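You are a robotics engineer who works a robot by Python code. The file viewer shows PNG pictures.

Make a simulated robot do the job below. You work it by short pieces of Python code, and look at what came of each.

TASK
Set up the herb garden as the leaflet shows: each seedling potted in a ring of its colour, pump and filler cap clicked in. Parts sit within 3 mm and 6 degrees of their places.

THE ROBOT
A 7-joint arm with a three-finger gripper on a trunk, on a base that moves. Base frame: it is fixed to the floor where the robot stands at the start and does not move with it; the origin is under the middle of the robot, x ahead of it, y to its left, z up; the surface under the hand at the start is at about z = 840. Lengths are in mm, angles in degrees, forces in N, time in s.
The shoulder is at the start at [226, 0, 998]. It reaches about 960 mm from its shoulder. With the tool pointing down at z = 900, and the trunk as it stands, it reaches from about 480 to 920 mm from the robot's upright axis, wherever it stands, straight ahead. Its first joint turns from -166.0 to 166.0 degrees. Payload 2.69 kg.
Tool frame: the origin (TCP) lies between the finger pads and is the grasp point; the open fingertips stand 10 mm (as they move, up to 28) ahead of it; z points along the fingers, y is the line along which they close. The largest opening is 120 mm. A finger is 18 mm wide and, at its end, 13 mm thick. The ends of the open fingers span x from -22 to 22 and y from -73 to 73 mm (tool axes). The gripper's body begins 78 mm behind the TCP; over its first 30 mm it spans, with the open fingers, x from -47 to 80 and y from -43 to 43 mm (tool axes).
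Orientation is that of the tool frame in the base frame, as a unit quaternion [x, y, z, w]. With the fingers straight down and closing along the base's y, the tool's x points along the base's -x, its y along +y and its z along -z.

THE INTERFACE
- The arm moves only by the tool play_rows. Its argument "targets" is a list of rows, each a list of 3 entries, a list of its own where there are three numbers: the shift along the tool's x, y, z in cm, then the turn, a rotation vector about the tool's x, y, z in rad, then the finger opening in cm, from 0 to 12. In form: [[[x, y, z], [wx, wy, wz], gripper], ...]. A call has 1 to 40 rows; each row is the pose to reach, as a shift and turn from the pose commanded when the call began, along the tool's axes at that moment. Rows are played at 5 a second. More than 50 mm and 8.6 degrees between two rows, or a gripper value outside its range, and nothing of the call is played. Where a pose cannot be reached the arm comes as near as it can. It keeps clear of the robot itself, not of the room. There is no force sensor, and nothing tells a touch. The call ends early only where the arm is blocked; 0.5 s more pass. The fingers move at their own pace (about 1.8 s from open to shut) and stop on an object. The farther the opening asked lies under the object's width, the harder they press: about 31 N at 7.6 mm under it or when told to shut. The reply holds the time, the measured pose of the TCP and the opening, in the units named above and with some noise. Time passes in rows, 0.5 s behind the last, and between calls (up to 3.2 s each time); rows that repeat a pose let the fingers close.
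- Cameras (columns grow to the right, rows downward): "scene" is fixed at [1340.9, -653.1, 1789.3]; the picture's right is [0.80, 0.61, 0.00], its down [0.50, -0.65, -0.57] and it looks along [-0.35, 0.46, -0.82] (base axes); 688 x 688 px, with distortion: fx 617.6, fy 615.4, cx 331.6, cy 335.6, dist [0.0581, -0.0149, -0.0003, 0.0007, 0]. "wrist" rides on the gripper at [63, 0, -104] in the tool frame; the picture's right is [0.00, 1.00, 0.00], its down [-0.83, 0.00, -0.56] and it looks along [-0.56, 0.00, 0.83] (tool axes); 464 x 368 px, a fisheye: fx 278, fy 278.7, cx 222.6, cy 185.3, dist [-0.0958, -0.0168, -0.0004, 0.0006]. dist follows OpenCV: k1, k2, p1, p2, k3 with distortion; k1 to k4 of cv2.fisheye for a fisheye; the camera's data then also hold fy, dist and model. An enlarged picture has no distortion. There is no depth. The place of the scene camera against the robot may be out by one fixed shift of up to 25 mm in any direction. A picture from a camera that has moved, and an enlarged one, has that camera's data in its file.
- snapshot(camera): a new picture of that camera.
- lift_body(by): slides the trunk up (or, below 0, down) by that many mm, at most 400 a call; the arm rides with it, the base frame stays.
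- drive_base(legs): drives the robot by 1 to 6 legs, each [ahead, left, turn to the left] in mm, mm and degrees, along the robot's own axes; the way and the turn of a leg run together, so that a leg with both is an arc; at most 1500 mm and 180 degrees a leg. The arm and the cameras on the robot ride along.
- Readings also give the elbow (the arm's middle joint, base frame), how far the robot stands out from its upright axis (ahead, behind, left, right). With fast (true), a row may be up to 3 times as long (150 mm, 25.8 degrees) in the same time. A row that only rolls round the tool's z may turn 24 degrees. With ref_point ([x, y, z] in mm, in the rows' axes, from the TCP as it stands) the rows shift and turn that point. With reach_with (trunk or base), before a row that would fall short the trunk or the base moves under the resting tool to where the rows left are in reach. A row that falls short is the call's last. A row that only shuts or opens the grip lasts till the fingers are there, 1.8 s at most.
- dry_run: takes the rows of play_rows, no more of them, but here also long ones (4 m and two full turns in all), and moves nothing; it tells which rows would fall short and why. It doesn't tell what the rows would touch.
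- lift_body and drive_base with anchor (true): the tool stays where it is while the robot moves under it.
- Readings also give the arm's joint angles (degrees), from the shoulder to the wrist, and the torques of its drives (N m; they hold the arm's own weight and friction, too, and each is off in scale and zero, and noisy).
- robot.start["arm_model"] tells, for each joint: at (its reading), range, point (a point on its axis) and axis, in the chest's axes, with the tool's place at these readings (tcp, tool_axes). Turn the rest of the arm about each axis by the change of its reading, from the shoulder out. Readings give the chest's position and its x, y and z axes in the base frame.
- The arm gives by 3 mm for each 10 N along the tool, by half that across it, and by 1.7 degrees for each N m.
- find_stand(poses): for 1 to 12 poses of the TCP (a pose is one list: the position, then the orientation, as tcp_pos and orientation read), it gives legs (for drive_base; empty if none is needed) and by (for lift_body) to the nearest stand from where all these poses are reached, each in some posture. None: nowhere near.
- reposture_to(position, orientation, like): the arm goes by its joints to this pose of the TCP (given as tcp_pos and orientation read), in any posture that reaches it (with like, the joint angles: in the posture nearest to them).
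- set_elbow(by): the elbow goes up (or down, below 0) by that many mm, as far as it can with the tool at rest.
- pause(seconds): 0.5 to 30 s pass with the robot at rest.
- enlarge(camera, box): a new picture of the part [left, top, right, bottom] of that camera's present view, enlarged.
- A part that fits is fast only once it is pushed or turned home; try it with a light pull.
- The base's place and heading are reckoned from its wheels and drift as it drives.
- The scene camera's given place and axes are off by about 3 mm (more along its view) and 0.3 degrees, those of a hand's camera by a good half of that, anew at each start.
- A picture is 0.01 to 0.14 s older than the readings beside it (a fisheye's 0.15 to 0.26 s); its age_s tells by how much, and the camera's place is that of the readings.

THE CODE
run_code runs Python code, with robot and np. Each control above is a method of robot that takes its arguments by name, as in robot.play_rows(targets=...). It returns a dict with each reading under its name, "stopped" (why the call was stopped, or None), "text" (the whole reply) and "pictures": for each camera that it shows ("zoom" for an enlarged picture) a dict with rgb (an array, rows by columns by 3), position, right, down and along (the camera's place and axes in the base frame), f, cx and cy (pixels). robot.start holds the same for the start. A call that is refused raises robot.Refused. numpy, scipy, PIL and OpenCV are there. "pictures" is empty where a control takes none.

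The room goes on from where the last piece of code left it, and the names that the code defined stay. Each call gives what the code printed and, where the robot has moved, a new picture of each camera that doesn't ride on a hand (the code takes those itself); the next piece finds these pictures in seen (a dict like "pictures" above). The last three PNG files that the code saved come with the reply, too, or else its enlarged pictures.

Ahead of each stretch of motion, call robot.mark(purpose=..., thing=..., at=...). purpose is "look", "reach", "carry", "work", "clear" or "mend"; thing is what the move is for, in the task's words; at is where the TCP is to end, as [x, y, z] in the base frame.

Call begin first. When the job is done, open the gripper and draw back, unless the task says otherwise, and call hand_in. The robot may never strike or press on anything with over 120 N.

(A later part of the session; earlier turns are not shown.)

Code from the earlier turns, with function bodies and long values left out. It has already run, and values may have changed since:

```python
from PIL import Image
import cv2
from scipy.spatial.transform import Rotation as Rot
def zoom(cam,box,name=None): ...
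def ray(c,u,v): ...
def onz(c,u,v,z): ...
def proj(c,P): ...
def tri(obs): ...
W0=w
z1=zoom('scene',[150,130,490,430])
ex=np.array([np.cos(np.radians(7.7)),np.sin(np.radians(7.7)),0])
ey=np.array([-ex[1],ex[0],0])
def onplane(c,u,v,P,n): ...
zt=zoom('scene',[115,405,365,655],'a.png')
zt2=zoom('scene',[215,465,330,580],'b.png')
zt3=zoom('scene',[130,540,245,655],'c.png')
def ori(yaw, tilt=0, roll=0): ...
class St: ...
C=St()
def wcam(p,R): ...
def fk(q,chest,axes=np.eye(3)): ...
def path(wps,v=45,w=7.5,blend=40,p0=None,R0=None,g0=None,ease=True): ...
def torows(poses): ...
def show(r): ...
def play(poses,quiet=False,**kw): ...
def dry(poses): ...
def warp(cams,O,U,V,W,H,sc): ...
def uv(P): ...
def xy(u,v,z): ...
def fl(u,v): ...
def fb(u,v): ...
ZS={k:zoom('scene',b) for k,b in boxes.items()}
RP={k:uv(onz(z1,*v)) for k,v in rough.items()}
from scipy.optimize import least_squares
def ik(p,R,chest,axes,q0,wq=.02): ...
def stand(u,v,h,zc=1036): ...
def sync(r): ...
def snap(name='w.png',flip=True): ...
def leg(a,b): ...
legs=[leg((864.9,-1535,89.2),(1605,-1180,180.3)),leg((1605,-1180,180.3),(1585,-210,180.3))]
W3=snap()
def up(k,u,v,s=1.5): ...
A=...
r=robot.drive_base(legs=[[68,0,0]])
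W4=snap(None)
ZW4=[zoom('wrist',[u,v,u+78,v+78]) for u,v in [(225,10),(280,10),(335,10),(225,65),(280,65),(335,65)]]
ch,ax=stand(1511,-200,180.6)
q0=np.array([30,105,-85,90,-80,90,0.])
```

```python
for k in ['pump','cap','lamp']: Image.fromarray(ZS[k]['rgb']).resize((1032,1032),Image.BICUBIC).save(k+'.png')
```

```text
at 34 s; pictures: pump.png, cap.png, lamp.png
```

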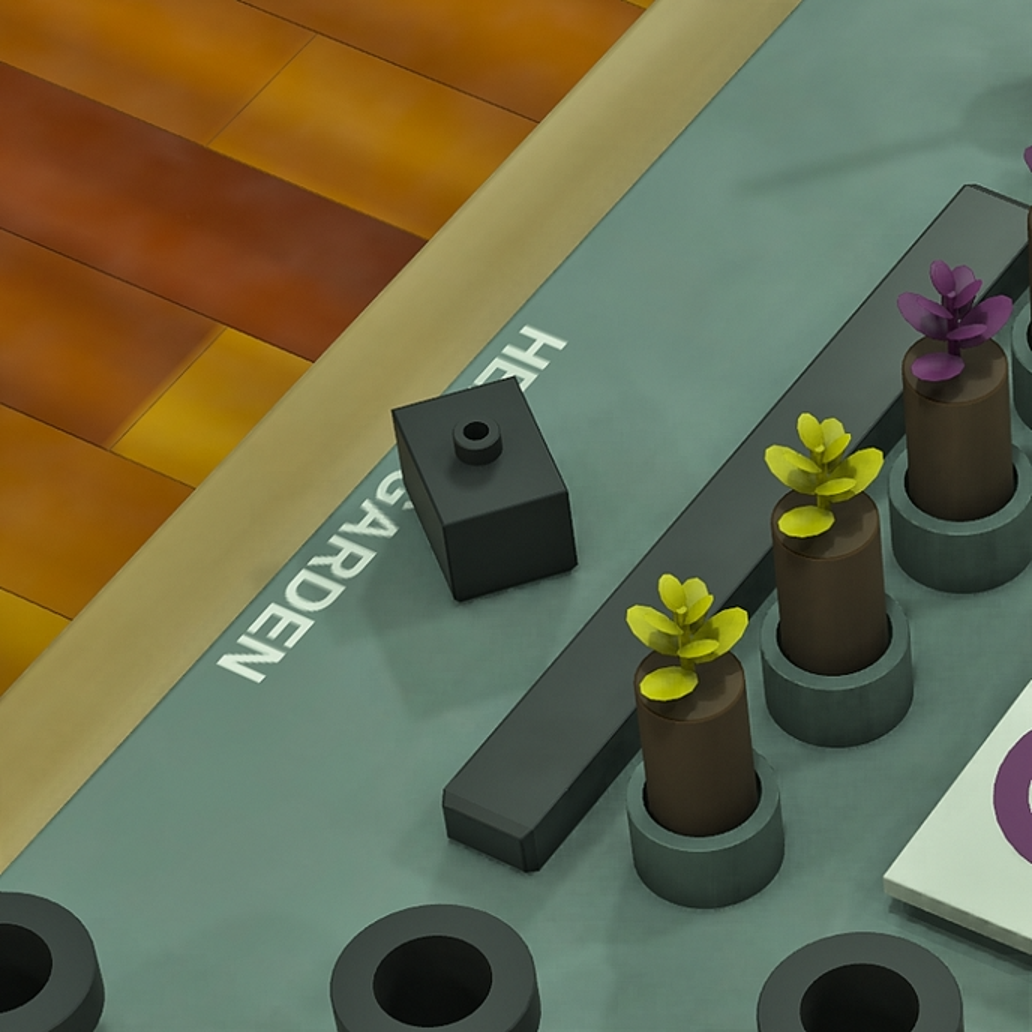

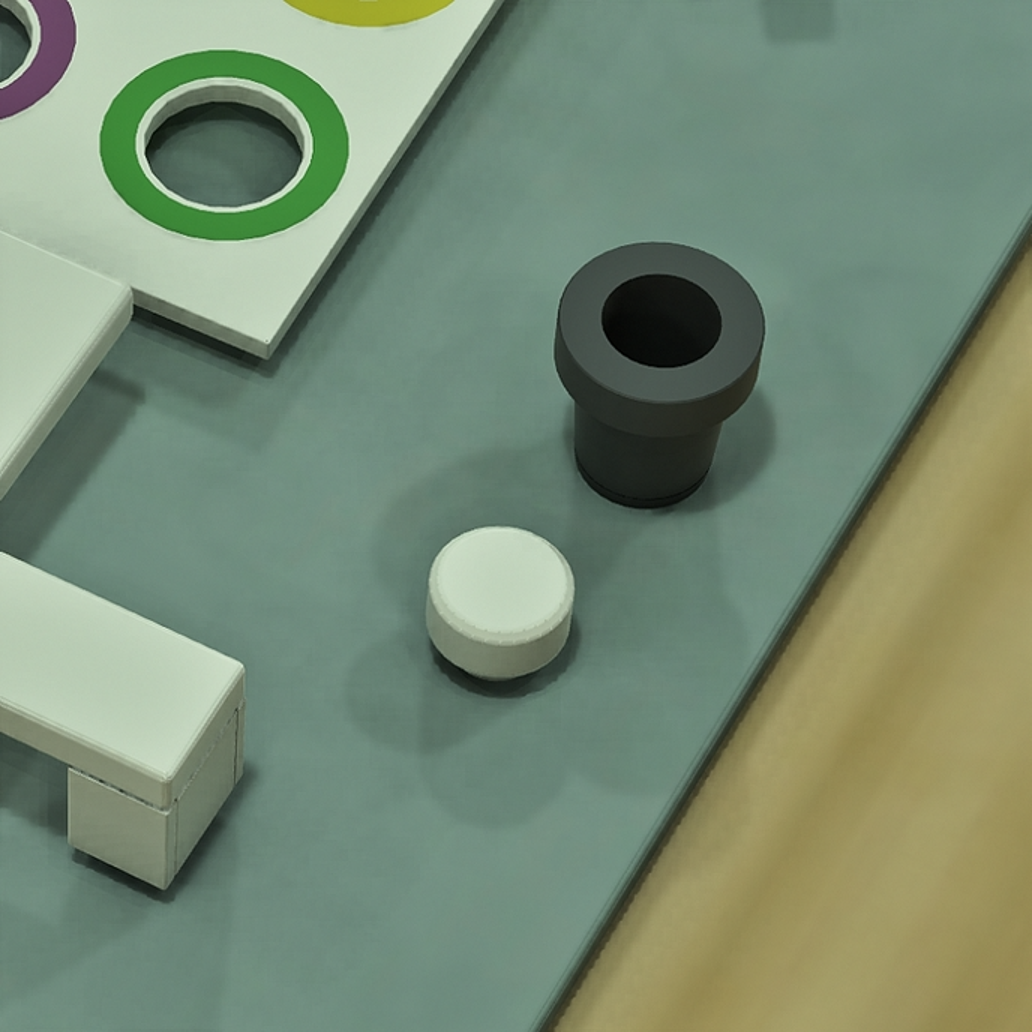

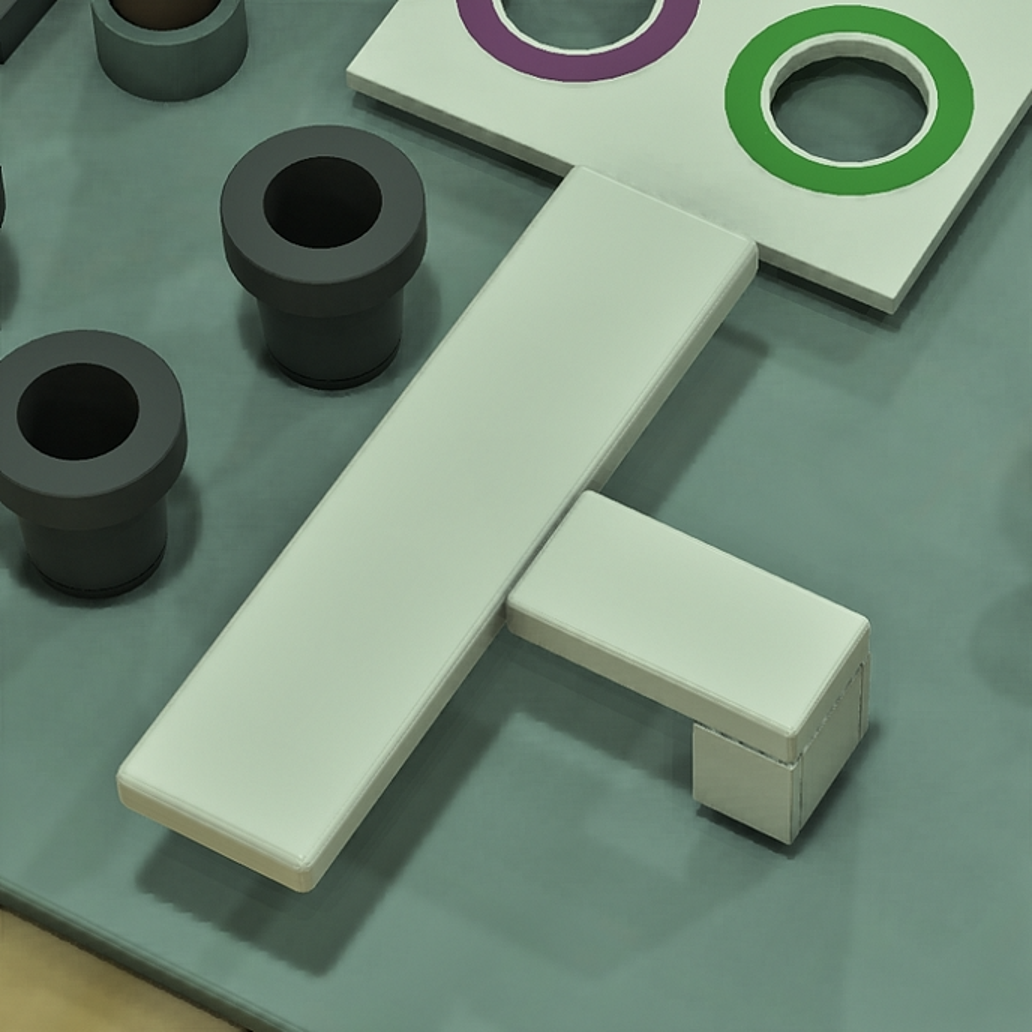

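```python
def rect(c,pts,z,s=1.5):
    Q=np.array([uv(onz(c,(u+.5)/s-.5,(v+.5)/s-.5,z)) for u,v in pts])
    a=(Q[1]-Q[0]+Q[2]-Q[3])/2;b=(Q[2]-Q[1]+Q[3]-Q[0])/2
    print('centre',Q.mean(0),'sides',round(np.linalg.norm(a),1),round(np.linalg.norm(b),1),'ang',round(np.degrees(np.arctan2(a[1],a[0])),1),round(np.degrees(np.arctan2(b[1],b[0])),1)); return Q
def height(c,top,bot,zb,s=1.5):
    B=onz(c,(bot[0]+.5)/s-.5,(bot[1]+.5)/s-.5,zb); o,d=ray(c,(top[0]+.5)/s-.5,(top[1]+.5)/s-.5)
    t=((B-o)[:2]@d[:2])/(d[:2]@d[:2]); return (o+t*d)[2]-zb
print('pump h',height(ZS['pump'],(444,524),(455,601),842),height(ZS['pump'],(567,491),(578,566),842))
rect(ZS['pump'],[(391,409),(515,377),(567,491),(444,524)],870)
print('tank h',height(zt3,(540,622),(580,673),840,1),height(zt,(606,143),(605,190),840,1))
rect(zt2,[(329,79),(432,139),(346,272),(241,209)],850,1)
rect(zt2,[(136,333),(274,417),(234,476),(97,391)],852,1)
print('filter h',height(ZS['lidN'],(843,615),(830,708),842))
rect(ZS['lidN'],[(751,494),(819,491),(843,615),(773,619)],872)
A={'NW':(up('lidN',331,109),(433,608)),'NE':(up('lidN',833,289),(459,723)),'SW':(up('lidS',123,607),(144,605)),'SE':(up('lidS',670,838),(125,700)),'sm':(up('lidN',385,246),(395,638)),'big':(up('lidN',641,339),(404,695))}
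for k,(a,b) in A.items(): print(k,uv(onz(*a,852)),uv(onz(W4,*fl(*b),852)))
```

```text
pump h 25.24910339889709 24.6444899362898
centre [ 633.5 -107.8  870. ] sides 29.7 39.9 ang 50.4 -38.3
tank h 66.13349381498381 66.45705277011962
centre [ 983.5 -565.1  850. ] sides 32.8 41.3 ang -1.0 -90.6
centre [ 983.3 -635.3  852. ] sides 42.2 17.2 ang -0.7 -91.2
filter h 30.47732154691164
centre [940.4  42.6 872. ] sides 15.9 39.5 ang 33.6 -57.1
NW [766.9 143.7 852. ] [777.9 141.3 852. ]
NE [903.3 146.9 852. ] [917.1 146.2 852. ]
SW [ 774.1 -159.2  852. ] [ 791.3 -166.2  852. ]
SE [ 911.3 -156.7  852. ] [ 930.4 -160.4  852. ]
sm [801.7 106.5 852. ] [814.4 103.1 852. ]
big [870.5 108.2 852. ] [882.5 105.8 852. ]
at 34 s; pictures: none, as the robot has not moved
```

```python
def O(psi,tilt=0,roll=0): return ori(psi+7.7,tilt,roll)
def X(p): return xy(*p)
def myik(p,R,q0=None):
    L=C.last; q,e=ik(np.array(p),R,np.array(L['chest position']),np.array(L['chest axes']),np.array(L['joint angles'] if q0 is None else q0,float)); return q,e
def mark(purpose,thing,p): robot.mark(purpose=purpose,thing=thing,at=[round(float(a),1) for a in p])
tp=X((760,-165,1015)); tR=O(142.3)
q,e=myik(tp,tR,[50,110,-60,85,-60,100,-90]); print(q,e,uv(fk(q,C.last['chest position'],C.last['chest axes'])[0][3]))
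mark('reach','pump',tp)
r=robot.reposture_to(position=[float(a) for a in tp],orientation=[float(a) for a in tR.as_quat()],like=[float(a) for a in q]); C.last=r; C.p=tp; C.R=tR; show(r)
W5=snap()
```

```text
[  49.3  107.7  -76.6   83.8  -73.3  104.6 -101.6] 0.002551686899187783 [1044.1   35.1 1150. ]
t 40.7 tcp [775.1, -62.0, 1015.6] err [-0.2 -0.3  0.6] rot err [ 0.2 -0.1 -0. ] open 120.1 stopped None
  q [49.0, 107.5, -76.6, 83.6, -73.7, 104.8, -101.5] tau [0.79, 19.24, 8.79, -2.19, -0.17, -0.16, 0.03] elbow [1028.2, 176.1, 1149.8] chest [1412.8, 0.7, 1032.6]
at 41 s; pictures: scene, w.png
```

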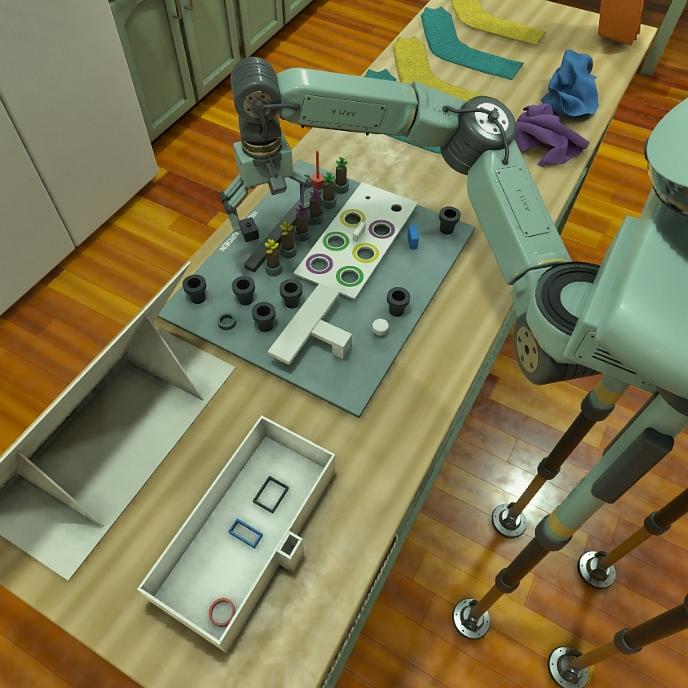

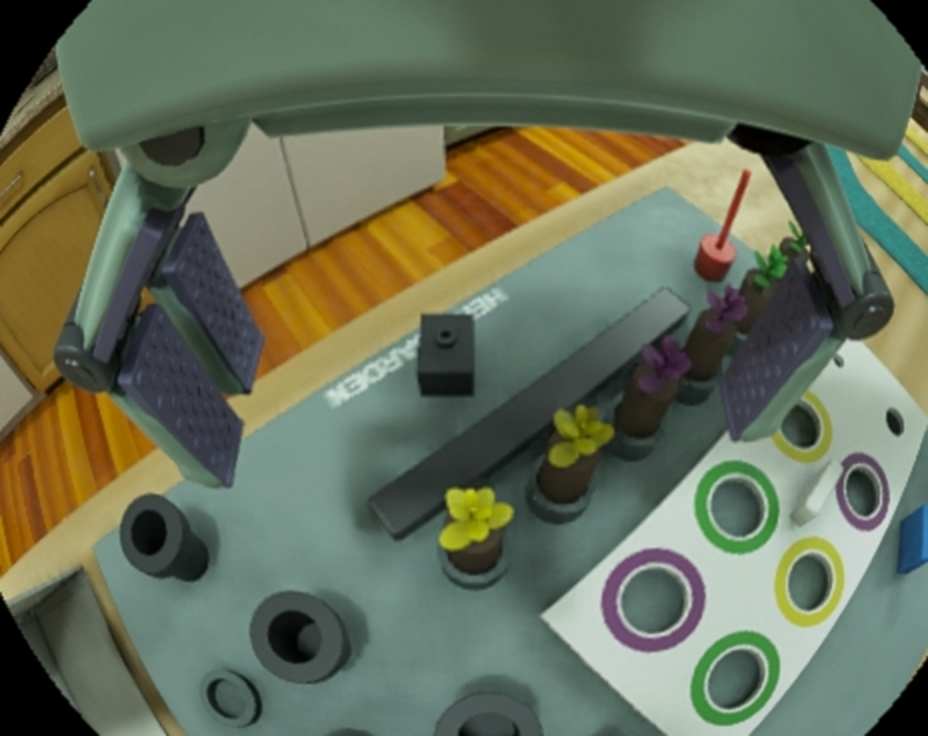

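```python
import time
from scipy.ndimage import map_coordinates
B=np.stack([ex,ey,[0,0,1.]])   # base -> uv
CAL=dict(w=np.zeros(6),s=np.zeros(6))
class View:
    def __init__(s_,tiles,kind):
        s_.tiles=tiles; s_.kind=kind; s_.d=np.zeros(6)
        s_.pc=B@np.mean([t['position'] for t in tiles],0)
        s_.Rc=B@Rot.from_matrix([np.stack([t['right'],t['down'],t['along']],1) for t in tiles]).mean().as_matrix()
        s_.im=[cv2.GaussianBlur(np.sqrt(t['rgb'].astype(np.float32)+4)*16,(0,0),.9) for t in tiles]
    def pose(s_,cal=None,d=None):
        cal=CAL if cal is None else cal; d=s_.d if d is None else d
        if s_.kind=='wrist':
            c=cal['w']+d; return s_.pc+s_.Rc@c[:3], s_.Rc@Rot.from_rotvec(np.radians(c[3:])).as_matrix()
        c=cal['s']; return s_.pc+c[:3], Rot.from_rotvec(np.radians(c[3:])).as_matrix()@s_.Rc
    def norm(s_,P,pose=None):
        p,R=s_.pose() if pose is None else pose; Q=(np.atleast_2d(P)-p)@R; return Q[:,:2]/np.maximum(Q[:,2:],1e-3)
    def cam(s_,i):
        p,R=s_.pose(); t=s_.tiles[i]; return dict(position=p,right=R[:,0],down=R[:,1],along=R[:,2],f=t['f'],cx=t['cx'],cy=t['cy'],rgb=t['rgb'])
    def cams(s_): return [s_.cam(i) for i in range(len(s_.tiles))]
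def wview(box=(0,0,464,300),size=78,step=62):
    us=np.unique(np.linspace(box[0],box[2]-size,max(1,int(np.ceil((box[2]-box[0]-size)/step))+1)).round().astype(int))
    vs=np.unique(np.linspace(box[1],box[3]-size,max(1,int(np.ceil((box[3]-box[1]-size)/step))+1)).round().astype(int))
    T=[];Ps=[];Qs=[]
    for u in us:
        for v in vs:
            r=robot.enlarge(camera='wrist',box=[int(u),int(v),int(u+size),int(v+size)]); T.append(r['pictures']['zoom'])
    V_=View(T,'wrist'); V_.cmd=(uv(C.p),B@C.R.as_matrix()); V_.read=C.last; return V_
def measure(V_,P,Tn,rng,thr=2.5):
    n0=V_.norm(P); n1=V_.norm(P+Tn*.05); t=n1-n0; t/=np.maximum(np.linalg.norm(t,axis=1,keepdims=True),1e-12); nn=np.stack([-t[:,1],t[:,0]],1)
    best=np.full(len(P),-1); bm=np.full(len(P),3.)
    for i,tl in enumerate(V_.tiles):
        q=n0*tl['f']+[tl['cx'],tl['cy']]; S=tl['rgb'].shape[0]
        m=np.minimum(q.min(1),S-1-q.max(1))-rng; k=m>bm; best[k]=i; bm[k]=m[k]
    M=np.zeros((len(P),2)); ok=np.zeros(len(P),bool); F=np.ones(len(P)); st=np.arange(-rng-1,rng+1.01,.5)
    for i in np.unique(best[best>=0]):
        k=np.where(best==i)[0]; tl=V_.tiles[i]; q=n0[k]*tl['f']+[tl['cx']-.5,tl['cy']-.5]
        pr=0
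        for a in (-2,-1,0,1,2):
            Z=(q[:,None]+st[None,:,None]*nn[k][:,None]+a*t[k][:,None]).astype(np.float32)
            pr=pr+cv2.remap(V_.im[i],Z[...,0],Z[...,1],cv2.INTER_LINEAR)/5
        g=np.linalg.norm(pr[:,2:]-pr[:,:-2],axis=2)/np.sqrt(3); s2=st[1:-1]
        j=np.argmax(g*np.exp(-.5*(s2/(rng*.9))**2),1); ar=np.arange(len(k))
        for _ in range(3):
            jj=np.clip(j,1,len(s2)-2); j=jj+np.argmax(np.stack([g[ar,jj-1],g[ar,jj],g[ar,jj+1]],1),1)-1
        jj=np.clip(j,1,len(s2)-2); a_,b_,c_=g[ar,jj-1],g[ar,jj],g[ar,jj+1]
        off=s2[jj]+.5*np.clip(.5*(a_-c_)/np.minimum(a_-2*b_+c_,-1e-6),-1,1)
        M[k]=n0[k]+nn[k]*off[:,None]/tl['f']; ok[k]=(b_>thr)&(j==jj); F[k]=tl['f']
    return M,nn,ok,F
def circ(c,r,n=48,a0=0,a1=360):
    a=np.radians(np.linspace(a0,a1,n,endpoint=(a1-a0)!=360)); return np.array(c)+r*np.stack([np.cos(a),np.sin(a),0*a],1),np.stack([-np.sin(a),np.cos(a),0*a],1)
def seg(a,b,n=14,m=.08):
    a=np.array(a,float);b=np.array(b,float);t=np.linspace(m,1-m,n)[:,None]; return a+(b-a)*t,np.tile((b-a)/np.linalg.norm(b-a),(n,1))
def place(E,p):
    R=Rot.from_euler('xyz',[p.get('rx',0),p.get('ry',0),p.get('a',0)],degrees=True).as_matrix(); o=np.array([p['u'],p['v'],p['z']])
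    return np.concatenate([e[0] for e in E])@R.T+o,np.concatenate([e[1] for e in E])@R.T
def local(p,cp):
    R=Rot.from_euler('xyz',[p.get('rx',0),p.get('ry',0),p.get('a',0)],degrees=True).as_matrix(); return R.T@(cp-np.array([p['u'],p['v'],p['z']]))
def fit(items,rngs=(10,5,3),cal=(),vfree=(),thr=2.5,prior={},verbose=True,vs=(.5,.08)):
    """items: list of (model, params, free names, views)"""
    for rng in rngs:
        obs=[]
        for ii,(mod,p,free,views) in enumerate(items):
            for V_ in views:
                cp=V_.pose()[0]; pf=dict(p); P,Tn=mod(p,cp,pf); M,nn,ok,F=measure(V_,P,Tn,rng,thr)
                if getattr(V_,'mask',None) is not None: ok&=V_.mask(V_.norm(P))
                obs.append((ii,V_,cp,pf,M[ok],nn[ok],F[ok],ok))
        def unpack(x):
            i=0;ps=[]
            for mod,p,free,_ in items:
                q=dict(p)
                for k in free: q[k]=x[i]; i+=1
                ps.append(q)
            c=dict(CAL)
            for k in cal: c[k]=x[i:i+6]; i+=6
            d={}
            for V_ in vfree: d[id(V_)]=x[i:i+6]; i+=6
            return ps,c,d
        def res(x,split=False):
            ps,c,d=unpack(x); R_=[]; poses={}
            for ii,V_,cp,pf,M,nn,F,ok in obs:
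                if id(V_) not in poses: poses[id(V_)]=V_.pose(c,d.get(id(V_)))
                P,_=items[ii][0](ps[ii],cp,pf); R_.append(((V_.norm(P[ok],poses[id(V_)])-M)*nn).sum(1)*F)
            if split: return R_
            e=np.concatenate(R_); sc_=max(.7,rng/4); e=sc_*np.sign(e)*np.sqrt(np.log1p((e/sc_)**2))
            pr=[(x-x0)*1e-3]
            if 'w' in cal: pr.append(c['w']/np.array([2,2,2,.2,.2,.2])*2)
            for V_ in vfree: pr.append(d[id(V_)]/np.array([vs[0]]*3+[vs[1]]*3)*2)
            for (ii,k),(m,sg) in prior.items(): pr.append([(ps[ii][k]-m)/sg*2])
            return np.concatenate([e]+pr)
        x0=np.array([p[k] for _,p,free,_ in items for k in free]+[a for k in cal for a in CAL[k]]+[a for V_ in vfree for a in V_.d],float)
        x=least_squares(res,x0,max_nfev=25,x_scale='jac').x if len(x0) else x0
        ps,c,d=unpack(x)
        for (_,p,_,_),q in zip(items,ps): p.update(q)
        for k in cal: CAL[k]=np.array(c[k])
        for V_ in vfree: V_.d=np.array(d[id(V_)])
    if verbose:
        RR=res(x,True)
        for ii,(_,p,free,_) in enumerate(items):
            print({k:round(float(p[k]),2) for k in free},[f"{o[-1].sum()}/{len(o[-1])}:{np.median(np.abs(e)) if len(e) else 0:.2f}" for o,e in zip(obs,RR) if o[0]==ii])
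        for k in cal: print('cal',k,CAL[k].round(2).tolist())
        for V_ in vfree: print('view',V_.d.round(2).tolist())
def render(V_,ctr,half,S=700,up=(0,0,1)):
    p,R=V_.pose(); a=np.array(ctr,float)-p; D=np.linalg.norm(a); a/=D
    rt=R[:,0]*(-1 if V_.kind=='wrist' else 1); rt=rt-a*(rt@a); rt/=np.linalg.norm(rt); dn=np.cross(a,rt); sc_=S/2/half
    im=warp(V_.cams(),np.array(ctr)-half*rt-half*dn,rt,dn,2*half+1e-6,2*half+1e-6,sc_)
    return dict(position=p,right=rt,down=dn,along=a,f=D*sc_,cx=S/2+.5,cy=S/2+.5,rgb=im)
def overlay(V_,ctr,half,mods=(),S=700,gam=1.):
    c=render(V_,ctr,half,S); im=(255*(c['rgb']/255.)**gam).astype(np.uint8).copy()
    for mod,p in mods:
        P,_=mod(p,c['position'],p)
        for q in proj(c,P)-.5: cv2.circle(im,(int(round(q[0]*16)),int(round(q[1]*16))),18,(255,0,0),-1,cv2.LINE_AA,4)
    return im
def save(name,*ims): Image.fromarray(np.concatenate(ims,1)).save(name)
def m_lid(p,cp,pf):
    E=[]
    for j in (-1,1):
        for k in ('y1','y2','y3'): E+= [circ((j*p['dx'],p[k],0),p['ro'],30),circ((j*p['dx'],p[k],0),p['ri'],24)]
    cl=local(pf,cp)
    for c,r in (((-p['dx'],p['y4'],0),p['rs']),((p['dx'],p['y4'],0),p['rb'])):
        a=np.degrees(np.arctan2(cl[1]-pf['y4'],cl[0]-np.sign(c[0])*pf['dx'])); E.append(circ(c,r,16,a-90,a+90))
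    w_,l=p['W']/2,p['L']/2
    if cl[0]>-pf['W']/2: E.append(seg((-w_,-l,0),(-w_,l,0),30))
    if cl[0]<pf['W']/2: E.append(seg((w_,-l,0),(w_,l,0),30))
    if cl[1]>-pf['L']/2: E.append(seg((-w_,-l,0),(w_,-l,0),14))
    if cl[1]<pf['L']/2: E.append(seg((-w_,l,0),(w_,l,0),14))
    return place(E,p)
t0=time.time(); V5=wview(); print(len(V5.tiles),time.time()-t0, np.std([t['position'] for t in V5.tiles],0),[t['f'] for t in V5.tiles][::4])
VS=View(list(ZS.values()),'scene'); V4=View(ZW4,'wrist')
for q in [(355,527),(503,324),(652,119),(626,637),(769,428),(913,217)]: print(uv(onz(*up('lidS',*q),852)))
print(uv(onz(*up('lidS',232,527),852)),uv(onz(*up('lidS',267,527),852)),uv(onz(*up('lidS',275,527),852)),uv(onz(*up('lidN',361,246),852)),uv(onz(*up('lidN',592,339),852)))
for q in [(653,600),(737,507),(735,677),(810,582),(541,616)]: print('w',uv(onz(W5,*fl(*q),852)))
save('a.png',overlay(V5,(750,-130,850),200,S=1000))
```

```text
40 51.21495485305786 [0. 0. 0.] [278.9, 545.8, 1135.0, 1415.3, 1370.0, 967.8, 1404.2, 1351.5, 961.6, 241.6]
[ 807.1 -113.1  852. ]
[805.3 -42.2 852. ]
[803.4  33.8 852. ]
[ 875.7 -111.4  852. ]
[874.1 -40.4 852. ]
[872.2  35.6 852. ]
[ 783.  -126.8  852. ] [ 789.9 -123.   852. ] [ 791.4 -122.1  852. ] [796.6 103.6 852. ] [860.2 102.4 852. ]
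w [ 832.7 -112.6  852. ]
w [830.  -39.9 852. ]
w [ 902.2 -108.9  852. ]
w [900.5 -36.8 852. ]
w [ 800.6 -160.1  852. ]
at 41 s; pictures: a.png
```

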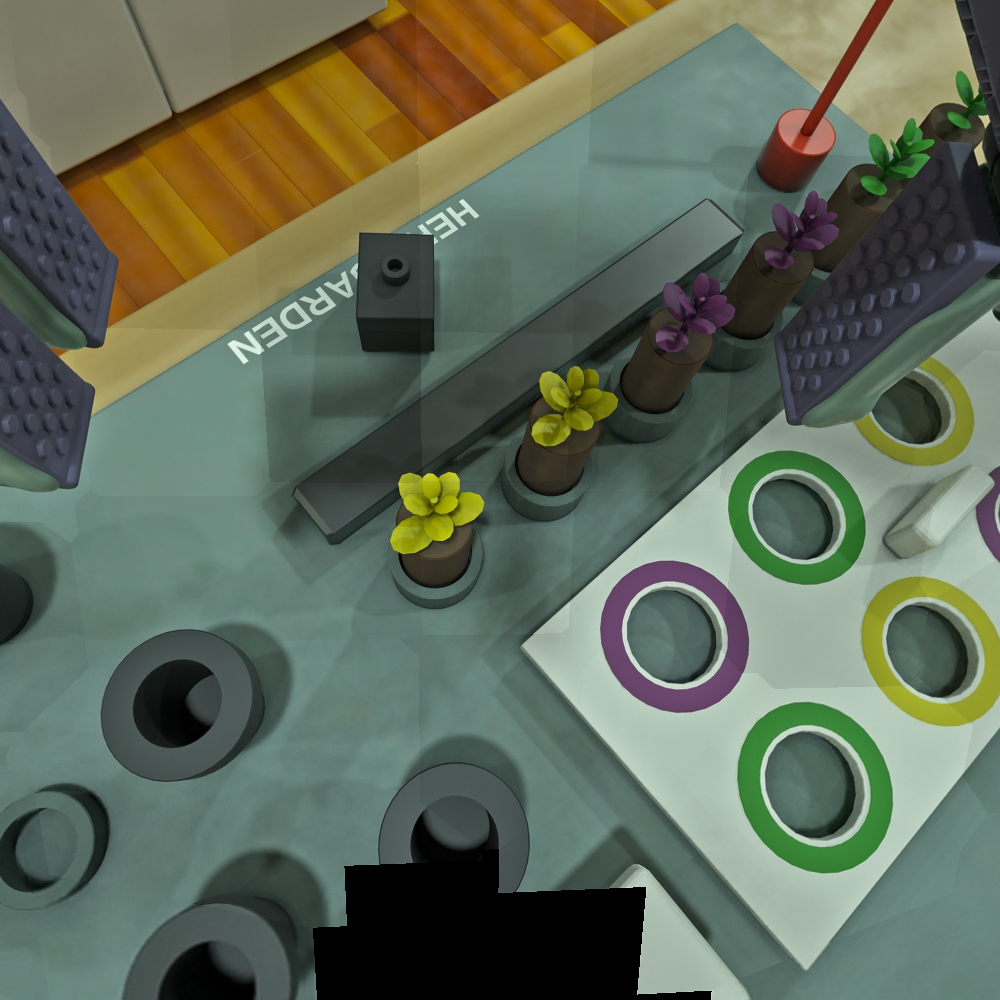

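```python
def onzV(V_,i,u,v,z): return onz(V_.cam(i),u,v,z)
# scene alone first
LID=dict(u=838.7,v=-6.3,z=852,a=1.3,dx=34.4,y1=-106,y2=-35,y3=41,y4=113.7,ro=27.7,ri=19.8,rs=5.8,rb=11.8,W=137,L=303)
fit([(m_lid,LID,['u','v','a','dx','y1','y2','y3','y4','ro','ri','rs','rb','W','L'],[VS])],rngs=(8,4,3))
L5=dict(LID,u=865,v=-3,a=2.3); L4=dict(LID,u=854.5,v=-11,a=2.4)
fit([(m_lid,L5,['u','v','a','z'],[V5])],rngs=(20,12,6,3))
fit([(m_lid,L4,['u','v','a','z'],[V4])],rngs=(20,12,6,3))
save('a.png',overlay(V5,(860,-30,850),150,[(m_lid,L5)]),overlay(V4,(850,0,850),170,[(m_lid,L4)]))
save('b.png',overlay(VS,(838,-6,850),170,[(m_lid,LID)],S=900))
```

```text
{'u': 841.04, 'v': -97.38, 'a': 1.4, 'dx': 34.41, 'y1': -14.86, 'y2': 56.09, 'y3': 132.13, 'y4': 204.75, 'ro': 27.71, 'ri': 19.73, 'rs': 5.7, 'rb': 11.89, 'W': 136.98, 'L': 485.68} ['388/400:0.11']
{'u': 864.66, 'v': -7.3, 'a': 2.68, 'z': 853.7} ['99/444:0.79']
{'u': 866.73, 'v': -10.86, 'a': 2.71, 'z': 869.63} ['110/414:0.80']
at 41 s; pictures: a.png, b.png
```

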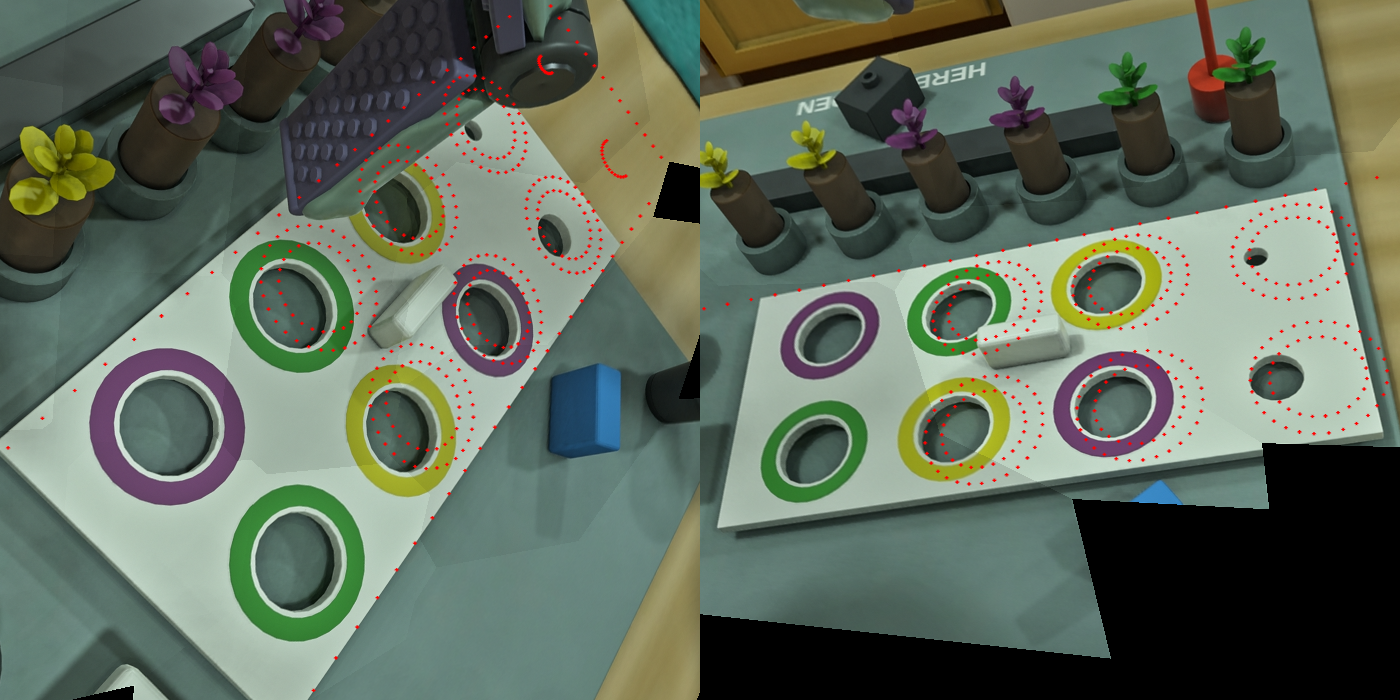

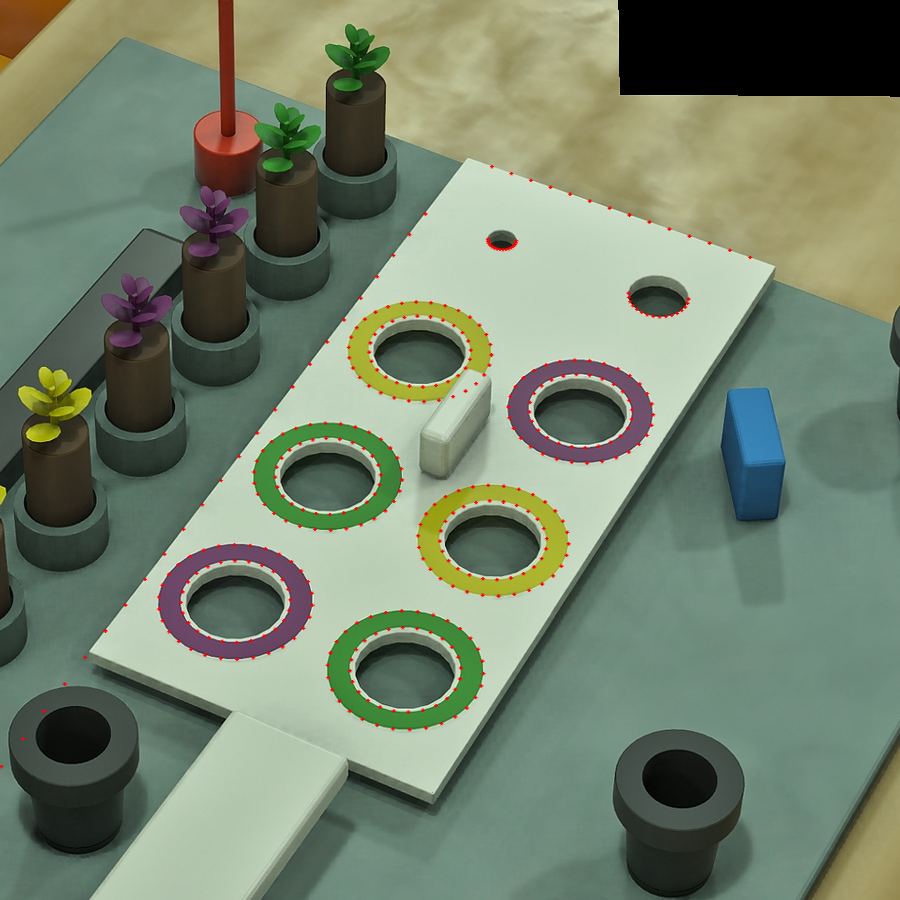

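```python
def m_lid(p,cp,pf):
    E=[]
    for j in (-1,1):
        for k in ('y1','y2','y3'): E+= [circ((j*p['dx'],p[k],0),p['ro'],30),circ((j*p['dx'],p[k],0),p['ri'],24)]
    cl=local(pf,cp)
    for c,r in (((-p['dx'],p['y4'],0),p['rs']),((p['dx'],p['y4'],0),p['rb'])):
        a=np.degrees(np.arctan2(cl[1]-pf['y4'],cl[0]-np.sign(c[0])*pf['dx'])); E.append(circ(c,r,16,a-90,a+90))
    w_,l=p['W']/2,p['L']/2
    E+=[seg((-w_,-l,0),(-w_,l,0),30),seg((w_,-l,0),(w_,l,0),30),seg((-w_,-l,0),(w_,-l,0),14),seg((-w_,l,0),(w_,l,0),14)]
    return place(E,p)
LID=dict(u=838.8,v=-6.3,z=852,a=1.4,dx=34.4,y1=-106,y2=-35,y3=41,y4=113.7,ro=27.7,ri=19.7,rs=5.7,rb=11.9,W=137,L=303)
fit([(m_lid,LID,['u','v','a','dx','y1','y2','y3','y4','ro','ri','rs','rb','W','L'],[VS])],rngs=(4,3))
L5=dict(LID,u=862,v=-4,a=2.5,z=855); L4=dict(LID,u=854.5,v=-11,a=2.4)
fit([(m_lid,L5,['u','v','a','z'],[V5])],rngs=(30,20,12,6,3))
fit([(m_lid,L4,['u','v','a','z'],[V4])],rngs=(30,20,12,6,3))
save('a.png',overlay(V5,(860,-30,850),150,[(m_lid,L5)]),overlay(V4,(850,0,850),170,[(m_lid,L4)]))
```

```text
{'u': 838.87, 'v': -6.31, 'a': 1.38, 'dx': 34.41, 'y1': -105.96, 'y2': -35.01, 'y3': 41.03, 'y4': 113.58, 'ro': 27.71, 'ri': 19.72, 'rs': 5.65, 'rb': 11.84, 'W': 137.39, 'L': 303.48} ['441/444:0.13']
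{'u': 861.56, 'v': -7.12, 'a': 2.57, 'z': 859.81} ['409/444:0.37']
{'u': 857.14, 'v': -9.87, 'a': 2.68, 'z': 859.25} ['439/444:0.34']
at 41 s; pictures: a.png
```

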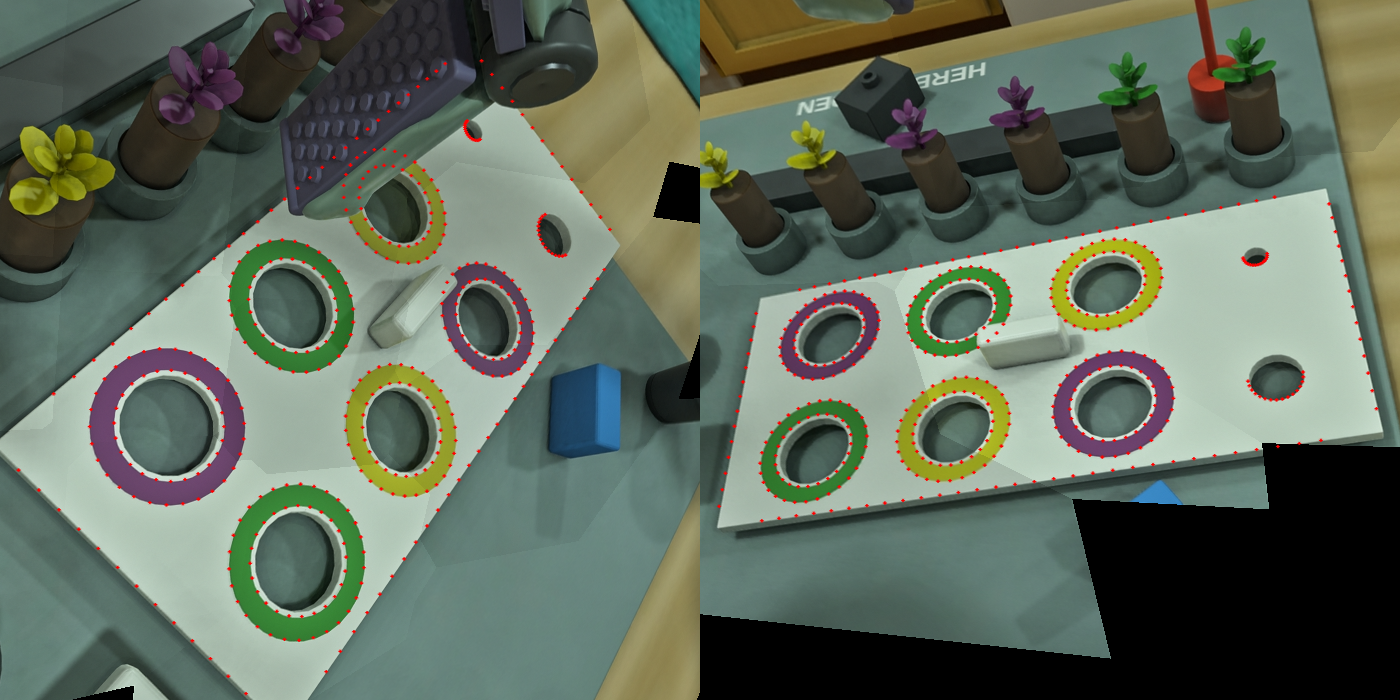

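```python
def box_edges(w,l,z0,z1,cl,wf,lf,bottom=True,n=10,c=(0,0),top=True):
    E=[];S=[(-1,-1),(1,-1),(1,1),(-1,1)]
    cx_,cy_=cl[0]-c[0],cl[1]-c[1]
    vis=[cy_<-lf/2,cx_>wf/2,cy_>lf/2,cx_<-wf/2]
    for i in range(4):
        a=np.array([c[0]+S[i][0]*w/2,c[1]+S[i][1]*l/2]);b=np.array([c[0]+S[(i+1)%4][0]*w/2,c[1]+S[(i+1)%4][1]*l/2])
        if top: E.append(seg([*a,z1],[*b,z1],n,.12))
        if vis[i] and bottom: E.append(seg([*a,z0],[*b,z0],n,.12))
        if vis[i] or vis[i-1]: E.append(seg([*a,z0],[*a,z1],max(4,n*2//3),.15))
    return E
def m_box(p,cp,pf): return place(box_edges(p['W'],p['L'],-p['H'],0,local(pf,cp),pf['W'],pf['L']),p)
def m_pump(p,cp,pf): return place(box_edges(p['W'],p['L'],-p['H'],0,local(pf,cp),pf['W'],pf['L'])+[circ((0,0,p['hn']),p['rn'],14)],p)
def sil(r0,z0,r1,z1,cl,rf,n=8):
    a=np.arctan2(cl[1],cl[0]); D=np.hypot(cl[0],cl[1])
    if D<rf*1.3: return []
    b=np.arccos(rf/D); return [seg((r0*np.cos(a+s_*b),r0*np.sin(a+s_*b),z0),(r1*np.cos(a+s_*b),r1*np.sin(a+s_*b),z1),n,.1) for s_ in (-1,1)]
def near(cl): return np.degrees(np.arctan2(cl[1],cl[0]))
def m_pot(p,cp,pf):
    cl=local(pf,cp); return place([circ((0,0,0),p['ro'],36),circ((0,0,0),p['ri'],24)],p)
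def m_seed(p,cp,pf):   # z: top of the holder
    cl=local(pf,cp);a=near(cl); return place(sil(p['r'],10,p['r'],28,cl,pf['r'],10),p)
def m_hold(p,cp,pf):
    cl=local(pf,cp);a=near(cl); return place([circ((0,0,0),p['ro'],16,a-85,a+85),circ((0,0,0),p['ri'],14,a-80,a+80),circ((0,0,-p['H']),p['ro'],14,a-70,a+70)],p)
# start value for the scene camera
sc0=.988; Rz=Rot.from_euler('z',1.25,degrees=True).as_matrix()
newc=np.array([860.9,-9.2,863])+Rz@((VS.pc-np.array([LID['u'],LID['v'],852]))*sc0)
CAL['s']=np.r_[newc-VS.pc,0,0,1.25]
for k in ['dx','y1','y2','y3','y4','ro','ri','rs','rb','W','L']: LID[k]*=sc0
LID.update(u=860.9,v=-9.2,z=863,a=2.63)
LF_=['u','v','z','a','dx','y1','y2','y3','y4','ro','ri','rs','rb','W','L']
fit([(m_lid,LID,LF_,[VS,V4,V5])],rngs=(10,6,3),cal=('s',),vfree=(V4,V5),vs=(.7,.12))
def S_(k,u,v,z,s=1.5): return onz(VS.cam(list(ZS).index(k)),(u+.5)/s,(v+.5)/s,z)
def S1(u,v,z):
    p,R=VS.pose(); return onz(dict(z1,position=p,right=R[:,0],down=R[:,1],along=R[:,2]),u,v,z)
def W_(V_,u,v,z):
    p,R=V_.pose(); return onz(dict(W0,position=p,right=R[:,0],down=R[:,1],along=R[:,2]),*fl(u,v),z)
def TS(V_,w_,s_):
    p,R=V_.pose(); p2,R2=VS.pose()
    return tri([(dict(W0,position=p,right=R[:,0],down=R[:,1],along=R[:,2]),*fl(*w_)),(dict(z1,position=p2,right=R2[:,0],down=R2[:,1],along=R2[:,2]),*s_)])
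for n,w_,s_ in [('pumpnub',(446,334),(200,222)),('P2',(296,637),(188,352)),('P1',(148,531),(89,349)),('ring',(229,700),(154,425)),('matNW',(668,187),(303,99)),('matSW',(94,547),(17,416)),('rodtop',(747,173),(339,82))]: print(n,TS(V5,w_,s_))
```

```text
{'u': 860.74, 'v': -8.43, 'z': 864.05, 'a': 2.64, 'dx': 33.99, 'y1': -104.83, 'y2': -34.74, 'y3': 40.34, 'y4': 112.12, 'ro': 27.35, 'ri': 19.51, 'rs': 5.56, 'rb': 11.66, 'W': 135.62, 'L': 299.76} ['441/444:0.15', '440/444:0.27', '408/444:0.21']
cal s [33.06, 16.32, 1.03, 0.01, -0.08, 1.24]
view [0.17, -0.03, -0.22, 0.01, -0.01, 0.03]
view [-0.05, 0.2, 0.2, -0.06, -0.13, -0.19]
pumpnub (array([ 666.5, -115.2,  898.7]), [1.14, 1.14])
P2 (array([ 751.5, -255.7,  894.9]), [0.71, 0.71])
P1 (array([ 670.4, -300.5,  895.9]), [0.23, 0.23])
ring (array([ 754.6, -320.6,  858.7]), [0.88, 0.88])
matNW (array([618.6, 145.9, 849.1]), [0.58, 0.58])
matSW (array([ 628.6, -371.6,  846.8]), [1.61, 1.61])
rodtop (array([702.3,  91.7, 943.4]), [0.91, 0.91])
at 41 s; pictures: none, as the robot has not moved
```

```python
c=np.mean([S_('pump',*q,875) for q in [(391,409),(515,377),(567,491),(444,524)]],0); print(c)
PUMP=dict(u=c[0],v=c[1],z=875,a=52.3,W=29.5,L=39.5,H=25,hn=6,rn=5.3)
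fit([(m_pump,PUMP,['u','v','a'],[VS])],rngs=(6,3))
fit([(m_pump,PUMP,['u','v','z','a','W','L','H','hn','rn'],[VS,V5])],rngs=(12,6,3))
POT={}
for k,(u,v) in dict(P1=(89,349),P2=(188,352),P3=(284,358),P4=(229,404),P5=(503,374),P6=(607,208)).items():
    c=S1(u,v,895); POT[k]=dict(u=c[0],v=c[1],z=895,ro=21,ri=12.2)
    fit([(m_pot,POT[k],['u','v','ro','ri'],[VS])],rngs=(10,5,3),thr=1.5)
for k in ('P1','P2','P3'): fit([(m_pot,POT[k],['u','v','z','ro','ri'],[VS,V5])],rngs=(10,5,3),thr=1.5)
save('a.png',overlay(V5,(PUMP['u'],PUMP['v'],865),50,[(m_pump,PUMP)],gam=.7),overlay(VS,(PUMP['u'],PUMP['v'],865),50,[(m_pump,PUMP)],gam=.7))
save('b.png',overlay(V5,(750,-270,880),120,[(m_pot,p_) for p_ in POT.values()],gam=.7),overlay(VS,(750,-270,880),120,[(m_pot,p_) for p_ in POT.values()],gam=.7))
```

```text
[ 655.9 -108.3  875. ]
{'u': 656.03, 'v': -108.44, 'a': 53.25} ['86/92:0.74']
{'u': 657.24, 'v': -110.15, 'z': 878.25, 'a': 52.71, 'W': 29.9, 'L': 39.79, 'H': 26.35, 'hn': 5.94, 'rn': 2.89} ['91/92:0.84', '92/92:0.27']
{'u': 669.97, 'v': -300.37, 'ro': 21.44, 'ri': 12.41} ['58/60:0.29']
{'u': 750.95, 'v': -255.75, 'ro': 21.4, 'ri': 12.41} ['60/60:0.29']
{'u': 831.63, 'v': -216.22, 'ro': 21.38, 'ri': 12.42} ['60/60:0.22']
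{'u': 818.96, 'v': -288.0, 'ro': 21.38, 'ri': 12.42} ['59/60:0.23']
{'u': 1013.66, 'v': -129.9, 'ro': 21.29, 'ri': 12.42} ['59/60:0.19']
{'u': 1004.52, 'v': 115.93, 'ro': 21.31, 'ri': 12.41} ['60/60:0.23']
{'u': 670.1, 'v': -300.95, 'z': 896.08, 'ro': 21.47, 'ri': 12.43} ['59/60:1.10', '58/60:0.38']
{'u': 751.15, 'v': -256.29, 'z': 895.77, 'ro': 21.45, 'ri': 12.46} ['60/60:0.55', '60/60:0.25']
{'u': 832.16, 'v': -216.87, 'z': 896.02, 'ro': 21.32, 'ri': 12.5} ['60/60:0.31', '36/60:0.56']
at 41 s; pictures: a.png, b.png
```

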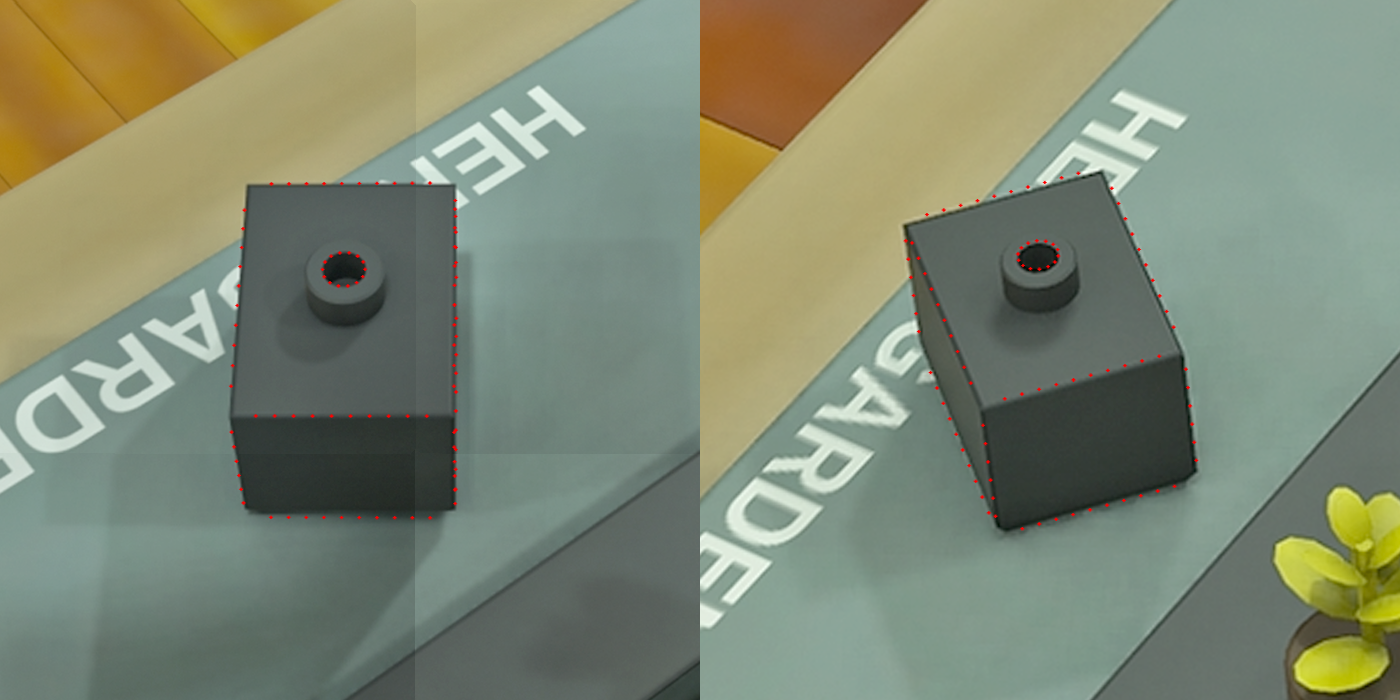

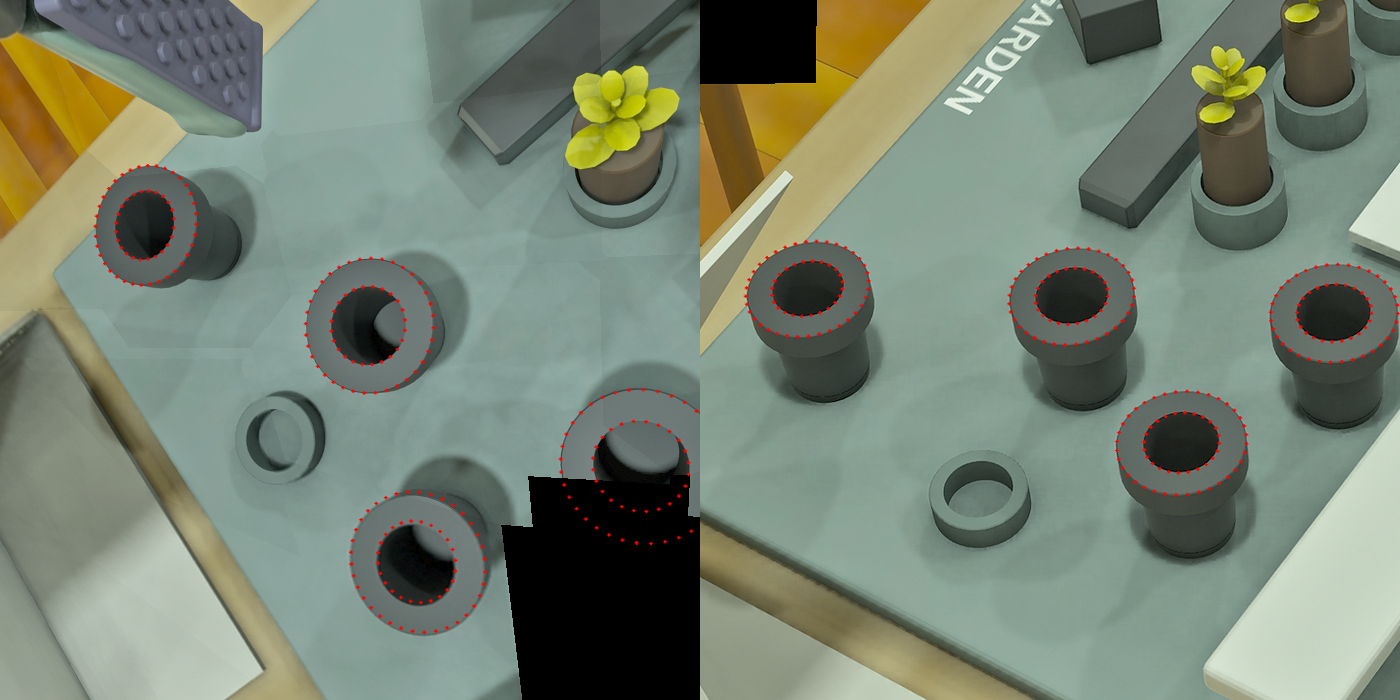

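```python
def go(wps,purpose=None,thing=None,check=True,**kw):
    W=[(X(w[0]),)+tuple(w[1:]) for w in wps]
    pl=path(W,**kw)
    if check:
        pp=pl if len(pl)<=40 else pl[::-1][::2][::-1]
        r=robot.dry_run(targets=torows(pp))
        if 'every row is in reach' not in r['text']: print(r['text']); raise RuntimeError('dry run')
    if purpose: mark(purpose,thing,W[-1][0])
    r=play(pl,quiet=True); st(r); return r
def st(r):
    Rm=Rot.from_quat(r['orientation'])
    print('t',r['time'],'uv',uv(np.array(r['tcp_pos'])),'err',uv(np.array(r['tcp_pos'])-C.p),'rot',np.round(B@np.degrees((Rm*C.R.inv()).as_rotvec()),2).tolist(),'open',r['opening'],'elbow',uv(np.array(r['elbow'])),'chest z',r['chest position'][2])
    print('   q',r['joint angles'],'tau',r['joint torques'])
r=go([((657.2,-110.2,935),O(142.7),54)],'reach','pump',v=35)
V6=wview((100,20,380,290))
VG=View([zoom('scene',[160,130,275,245])],'scene')
P6=dict(PUMP); fit([(m_pump,P6,['u','v','z','a'],[V6])],rngs=(30,15,8,4))
save('a.png',overlay(V6,(PUMP['u'],PUMP['v'],885),80,[(m_pump,P6)],gam=.7,S=900)); Image.fromarray(VG.tiles[0]['rgb']).save('b.png'); W6=snap()
```

```text
t 42.4 uv [ 657.9 -108.4  934.4] err [ 0.7  1.8 -0.6] rot [-0.19, -0.17, -0.2] open 54.4 elbow [ 997.7   -4.2 1105.6] chest z 1032.6
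   q [39.2, 100.9, -85.2, 58.6, -82.8, 99.8, -120.1] tau [0.7, 24.78, 7.97, -1.13, -0.17, -0.14, 0.04]
{'u': 655.85, 'v': -108.68, 'z': 876.56, 'a': 52.82} ['76/76:1.02']
at 42 s; pictures: scene, a.png, b.png, w.png
```

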